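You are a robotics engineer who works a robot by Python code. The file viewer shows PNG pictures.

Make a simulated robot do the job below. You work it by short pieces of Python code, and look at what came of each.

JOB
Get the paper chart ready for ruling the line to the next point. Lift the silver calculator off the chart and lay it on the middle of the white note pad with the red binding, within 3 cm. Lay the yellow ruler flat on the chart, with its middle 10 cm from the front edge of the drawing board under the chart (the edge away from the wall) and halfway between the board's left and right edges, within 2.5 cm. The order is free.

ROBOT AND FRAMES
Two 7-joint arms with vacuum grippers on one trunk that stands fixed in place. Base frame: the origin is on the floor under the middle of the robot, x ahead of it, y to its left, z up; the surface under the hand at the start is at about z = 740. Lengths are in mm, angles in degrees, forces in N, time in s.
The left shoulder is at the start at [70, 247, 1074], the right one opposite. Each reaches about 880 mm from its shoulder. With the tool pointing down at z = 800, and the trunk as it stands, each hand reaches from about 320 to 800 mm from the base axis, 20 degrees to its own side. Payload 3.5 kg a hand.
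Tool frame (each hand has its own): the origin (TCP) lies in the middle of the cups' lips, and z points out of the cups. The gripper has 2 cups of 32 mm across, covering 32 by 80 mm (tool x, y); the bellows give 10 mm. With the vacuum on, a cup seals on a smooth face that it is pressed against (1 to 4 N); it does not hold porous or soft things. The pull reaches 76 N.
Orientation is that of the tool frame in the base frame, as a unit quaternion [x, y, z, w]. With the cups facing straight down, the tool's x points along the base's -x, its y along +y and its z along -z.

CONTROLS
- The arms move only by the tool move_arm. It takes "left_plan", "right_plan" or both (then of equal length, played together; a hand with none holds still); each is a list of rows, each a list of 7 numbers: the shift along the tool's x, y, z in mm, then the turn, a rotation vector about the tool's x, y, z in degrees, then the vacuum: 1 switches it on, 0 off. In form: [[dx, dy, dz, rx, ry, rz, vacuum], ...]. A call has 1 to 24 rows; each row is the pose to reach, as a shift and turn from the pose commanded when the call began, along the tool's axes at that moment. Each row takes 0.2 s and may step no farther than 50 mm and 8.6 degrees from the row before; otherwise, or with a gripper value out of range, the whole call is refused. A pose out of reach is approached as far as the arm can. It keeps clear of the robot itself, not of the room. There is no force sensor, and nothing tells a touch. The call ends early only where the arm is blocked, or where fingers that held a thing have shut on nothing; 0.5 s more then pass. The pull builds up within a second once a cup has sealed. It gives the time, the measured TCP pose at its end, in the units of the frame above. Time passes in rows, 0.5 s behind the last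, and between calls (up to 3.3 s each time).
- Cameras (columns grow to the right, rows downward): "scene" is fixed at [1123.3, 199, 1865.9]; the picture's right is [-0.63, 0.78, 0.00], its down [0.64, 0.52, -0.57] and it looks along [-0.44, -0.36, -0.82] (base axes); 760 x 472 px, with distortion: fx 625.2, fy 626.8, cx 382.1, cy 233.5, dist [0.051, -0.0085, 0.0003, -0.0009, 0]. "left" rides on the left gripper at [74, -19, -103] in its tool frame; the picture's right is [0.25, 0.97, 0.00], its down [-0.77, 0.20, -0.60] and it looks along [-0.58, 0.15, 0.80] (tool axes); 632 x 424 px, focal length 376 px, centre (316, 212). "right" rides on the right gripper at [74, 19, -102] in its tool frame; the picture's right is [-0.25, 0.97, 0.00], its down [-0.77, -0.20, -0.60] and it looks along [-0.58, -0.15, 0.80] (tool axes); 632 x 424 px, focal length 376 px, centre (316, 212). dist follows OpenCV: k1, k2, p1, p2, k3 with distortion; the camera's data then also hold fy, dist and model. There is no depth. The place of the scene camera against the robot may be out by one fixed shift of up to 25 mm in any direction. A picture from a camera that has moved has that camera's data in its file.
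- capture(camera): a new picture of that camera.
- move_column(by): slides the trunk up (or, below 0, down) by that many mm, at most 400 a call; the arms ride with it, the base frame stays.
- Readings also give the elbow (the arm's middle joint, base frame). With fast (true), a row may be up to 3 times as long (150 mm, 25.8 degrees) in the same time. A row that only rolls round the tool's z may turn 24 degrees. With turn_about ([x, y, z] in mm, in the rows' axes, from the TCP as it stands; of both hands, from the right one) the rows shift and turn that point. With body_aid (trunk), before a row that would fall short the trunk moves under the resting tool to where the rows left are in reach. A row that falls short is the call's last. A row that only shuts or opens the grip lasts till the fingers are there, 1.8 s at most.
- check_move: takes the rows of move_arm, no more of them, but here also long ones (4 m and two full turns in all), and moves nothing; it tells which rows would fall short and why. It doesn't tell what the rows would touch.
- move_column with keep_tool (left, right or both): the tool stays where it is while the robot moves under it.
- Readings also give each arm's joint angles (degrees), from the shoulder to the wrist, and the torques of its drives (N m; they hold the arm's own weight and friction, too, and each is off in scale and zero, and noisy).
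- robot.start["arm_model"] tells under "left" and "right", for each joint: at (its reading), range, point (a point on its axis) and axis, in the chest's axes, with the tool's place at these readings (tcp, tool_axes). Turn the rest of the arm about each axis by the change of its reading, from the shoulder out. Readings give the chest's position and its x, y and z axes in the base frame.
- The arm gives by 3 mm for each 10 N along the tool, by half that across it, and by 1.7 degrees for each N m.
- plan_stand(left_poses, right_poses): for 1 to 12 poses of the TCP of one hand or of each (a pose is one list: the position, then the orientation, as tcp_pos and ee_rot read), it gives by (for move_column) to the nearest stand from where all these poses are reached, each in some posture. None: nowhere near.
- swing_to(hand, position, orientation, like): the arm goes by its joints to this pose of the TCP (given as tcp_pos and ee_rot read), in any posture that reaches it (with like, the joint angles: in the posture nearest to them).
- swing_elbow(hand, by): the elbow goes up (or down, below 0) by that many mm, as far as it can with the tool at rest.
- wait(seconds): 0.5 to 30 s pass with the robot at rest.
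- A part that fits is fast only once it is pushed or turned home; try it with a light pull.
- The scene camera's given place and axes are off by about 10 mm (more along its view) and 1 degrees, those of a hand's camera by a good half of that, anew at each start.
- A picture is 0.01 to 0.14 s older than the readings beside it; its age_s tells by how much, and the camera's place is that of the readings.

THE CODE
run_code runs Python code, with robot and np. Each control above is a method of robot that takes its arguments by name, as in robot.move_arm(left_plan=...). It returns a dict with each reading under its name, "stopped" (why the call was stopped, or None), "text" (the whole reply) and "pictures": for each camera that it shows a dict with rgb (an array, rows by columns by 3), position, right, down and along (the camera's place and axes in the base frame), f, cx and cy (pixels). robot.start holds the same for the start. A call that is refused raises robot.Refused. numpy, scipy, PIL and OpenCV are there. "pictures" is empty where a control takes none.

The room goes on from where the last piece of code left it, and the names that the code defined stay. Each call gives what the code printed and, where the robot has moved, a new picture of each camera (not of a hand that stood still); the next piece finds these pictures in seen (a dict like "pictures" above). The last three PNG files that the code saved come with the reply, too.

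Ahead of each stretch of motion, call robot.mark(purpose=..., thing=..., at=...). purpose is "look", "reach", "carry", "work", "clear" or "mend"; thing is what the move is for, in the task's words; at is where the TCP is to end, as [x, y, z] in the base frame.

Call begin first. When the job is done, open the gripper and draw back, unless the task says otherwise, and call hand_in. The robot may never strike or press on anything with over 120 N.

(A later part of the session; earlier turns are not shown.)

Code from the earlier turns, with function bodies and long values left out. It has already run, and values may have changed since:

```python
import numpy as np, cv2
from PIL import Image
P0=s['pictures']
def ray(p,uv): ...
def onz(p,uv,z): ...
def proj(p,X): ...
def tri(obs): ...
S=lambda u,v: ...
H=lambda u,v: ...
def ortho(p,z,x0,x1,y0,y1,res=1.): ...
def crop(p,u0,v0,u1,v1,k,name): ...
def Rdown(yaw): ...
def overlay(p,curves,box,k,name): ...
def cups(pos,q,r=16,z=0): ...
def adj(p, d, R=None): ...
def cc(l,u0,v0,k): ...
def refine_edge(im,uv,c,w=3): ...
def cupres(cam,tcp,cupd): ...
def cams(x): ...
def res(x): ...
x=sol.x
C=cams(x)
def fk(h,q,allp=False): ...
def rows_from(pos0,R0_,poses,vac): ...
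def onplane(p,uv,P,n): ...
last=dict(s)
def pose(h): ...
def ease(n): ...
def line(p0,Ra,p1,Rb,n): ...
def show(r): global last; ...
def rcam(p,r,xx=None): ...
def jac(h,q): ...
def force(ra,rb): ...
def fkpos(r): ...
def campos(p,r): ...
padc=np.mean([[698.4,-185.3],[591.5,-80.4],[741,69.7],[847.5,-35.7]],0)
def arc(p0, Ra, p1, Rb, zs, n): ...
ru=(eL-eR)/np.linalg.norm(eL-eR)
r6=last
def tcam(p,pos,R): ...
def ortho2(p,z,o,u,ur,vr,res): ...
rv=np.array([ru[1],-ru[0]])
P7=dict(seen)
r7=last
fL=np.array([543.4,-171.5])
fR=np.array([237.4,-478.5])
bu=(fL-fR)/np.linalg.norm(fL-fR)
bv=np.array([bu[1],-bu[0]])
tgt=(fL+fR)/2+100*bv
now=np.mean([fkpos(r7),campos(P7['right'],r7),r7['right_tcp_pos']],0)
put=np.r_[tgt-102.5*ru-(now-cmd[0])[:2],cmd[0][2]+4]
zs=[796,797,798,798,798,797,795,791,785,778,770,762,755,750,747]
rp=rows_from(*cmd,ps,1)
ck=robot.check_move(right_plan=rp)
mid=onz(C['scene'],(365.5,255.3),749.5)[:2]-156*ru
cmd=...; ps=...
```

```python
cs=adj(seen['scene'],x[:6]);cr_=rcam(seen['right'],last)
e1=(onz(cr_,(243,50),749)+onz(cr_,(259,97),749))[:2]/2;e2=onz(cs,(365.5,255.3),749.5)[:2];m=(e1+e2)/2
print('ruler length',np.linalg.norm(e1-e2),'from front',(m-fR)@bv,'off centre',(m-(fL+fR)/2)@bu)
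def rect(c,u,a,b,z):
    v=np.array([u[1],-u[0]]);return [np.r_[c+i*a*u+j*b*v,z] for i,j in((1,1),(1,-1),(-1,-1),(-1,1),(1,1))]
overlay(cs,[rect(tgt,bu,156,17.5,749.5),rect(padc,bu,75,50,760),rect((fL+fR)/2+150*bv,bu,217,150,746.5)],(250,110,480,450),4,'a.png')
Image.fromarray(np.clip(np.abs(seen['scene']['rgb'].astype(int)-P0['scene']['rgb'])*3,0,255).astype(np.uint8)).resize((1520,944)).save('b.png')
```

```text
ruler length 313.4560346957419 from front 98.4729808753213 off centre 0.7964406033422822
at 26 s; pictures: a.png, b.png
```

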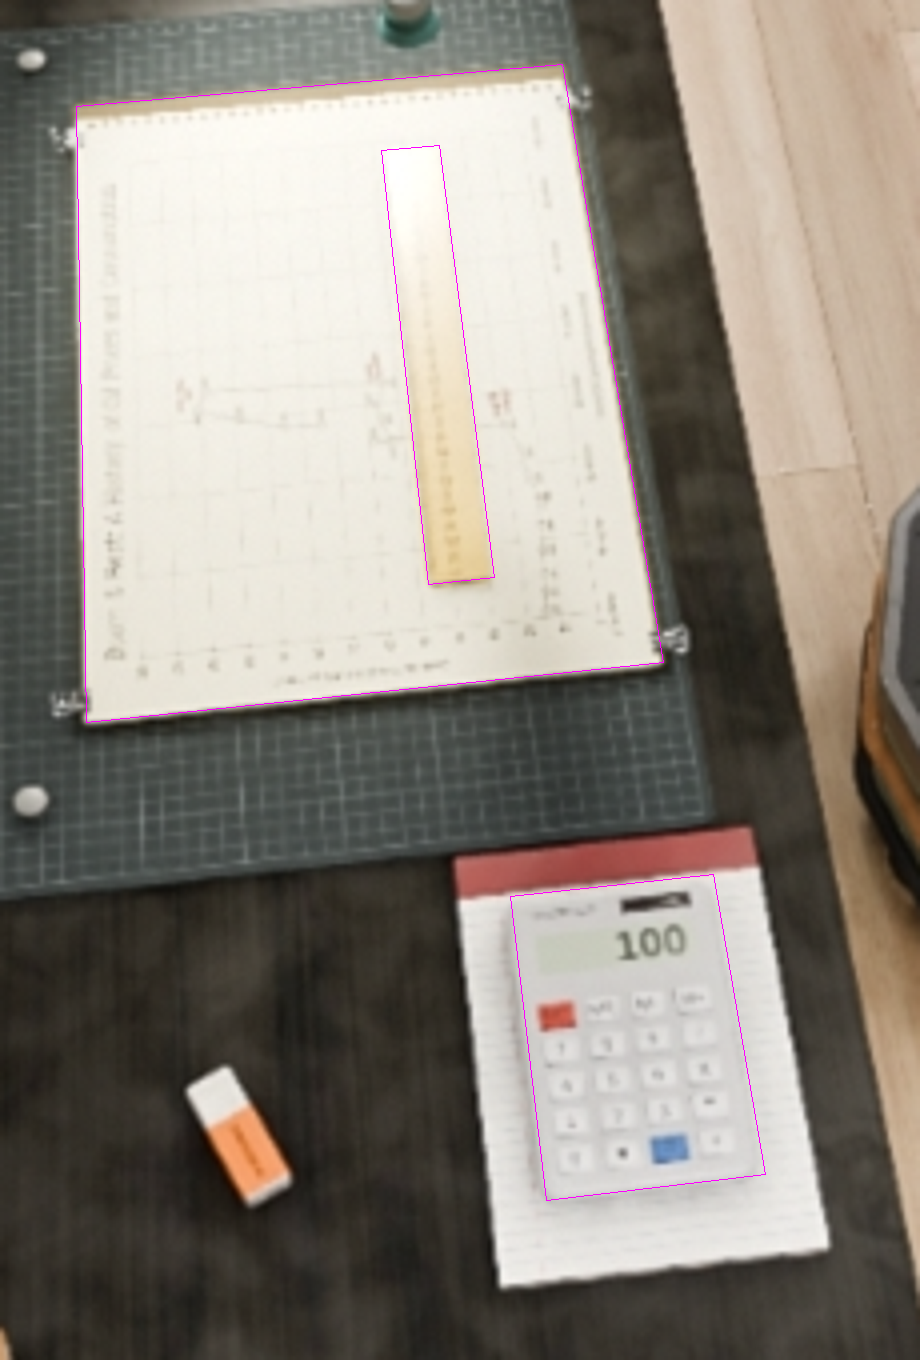

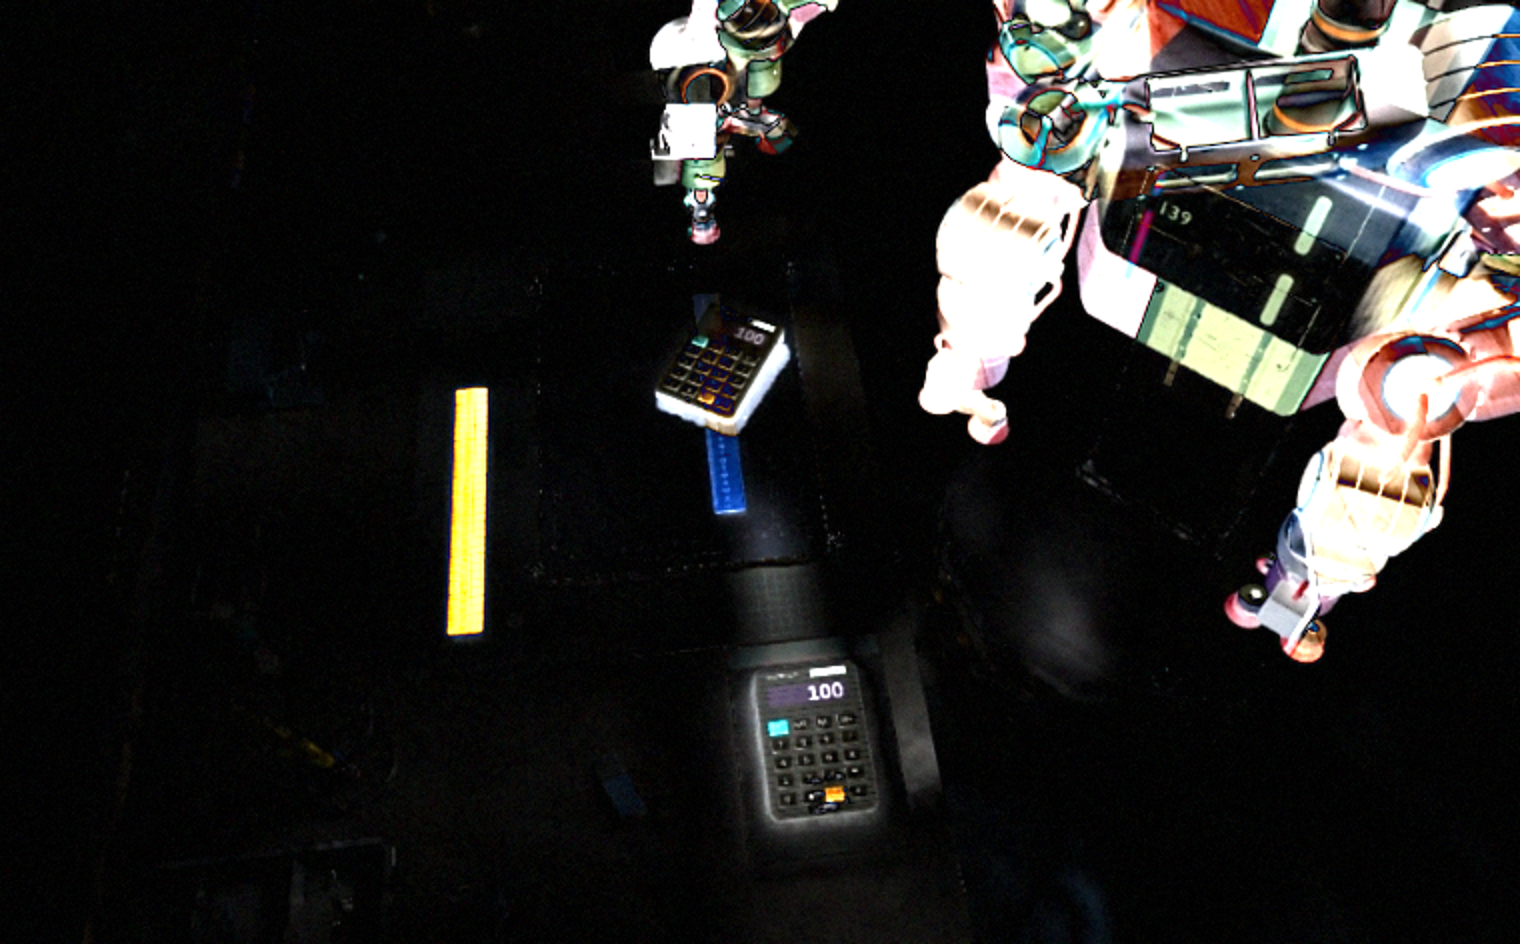

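Request:
hand_in()

```text
Handed in.
```

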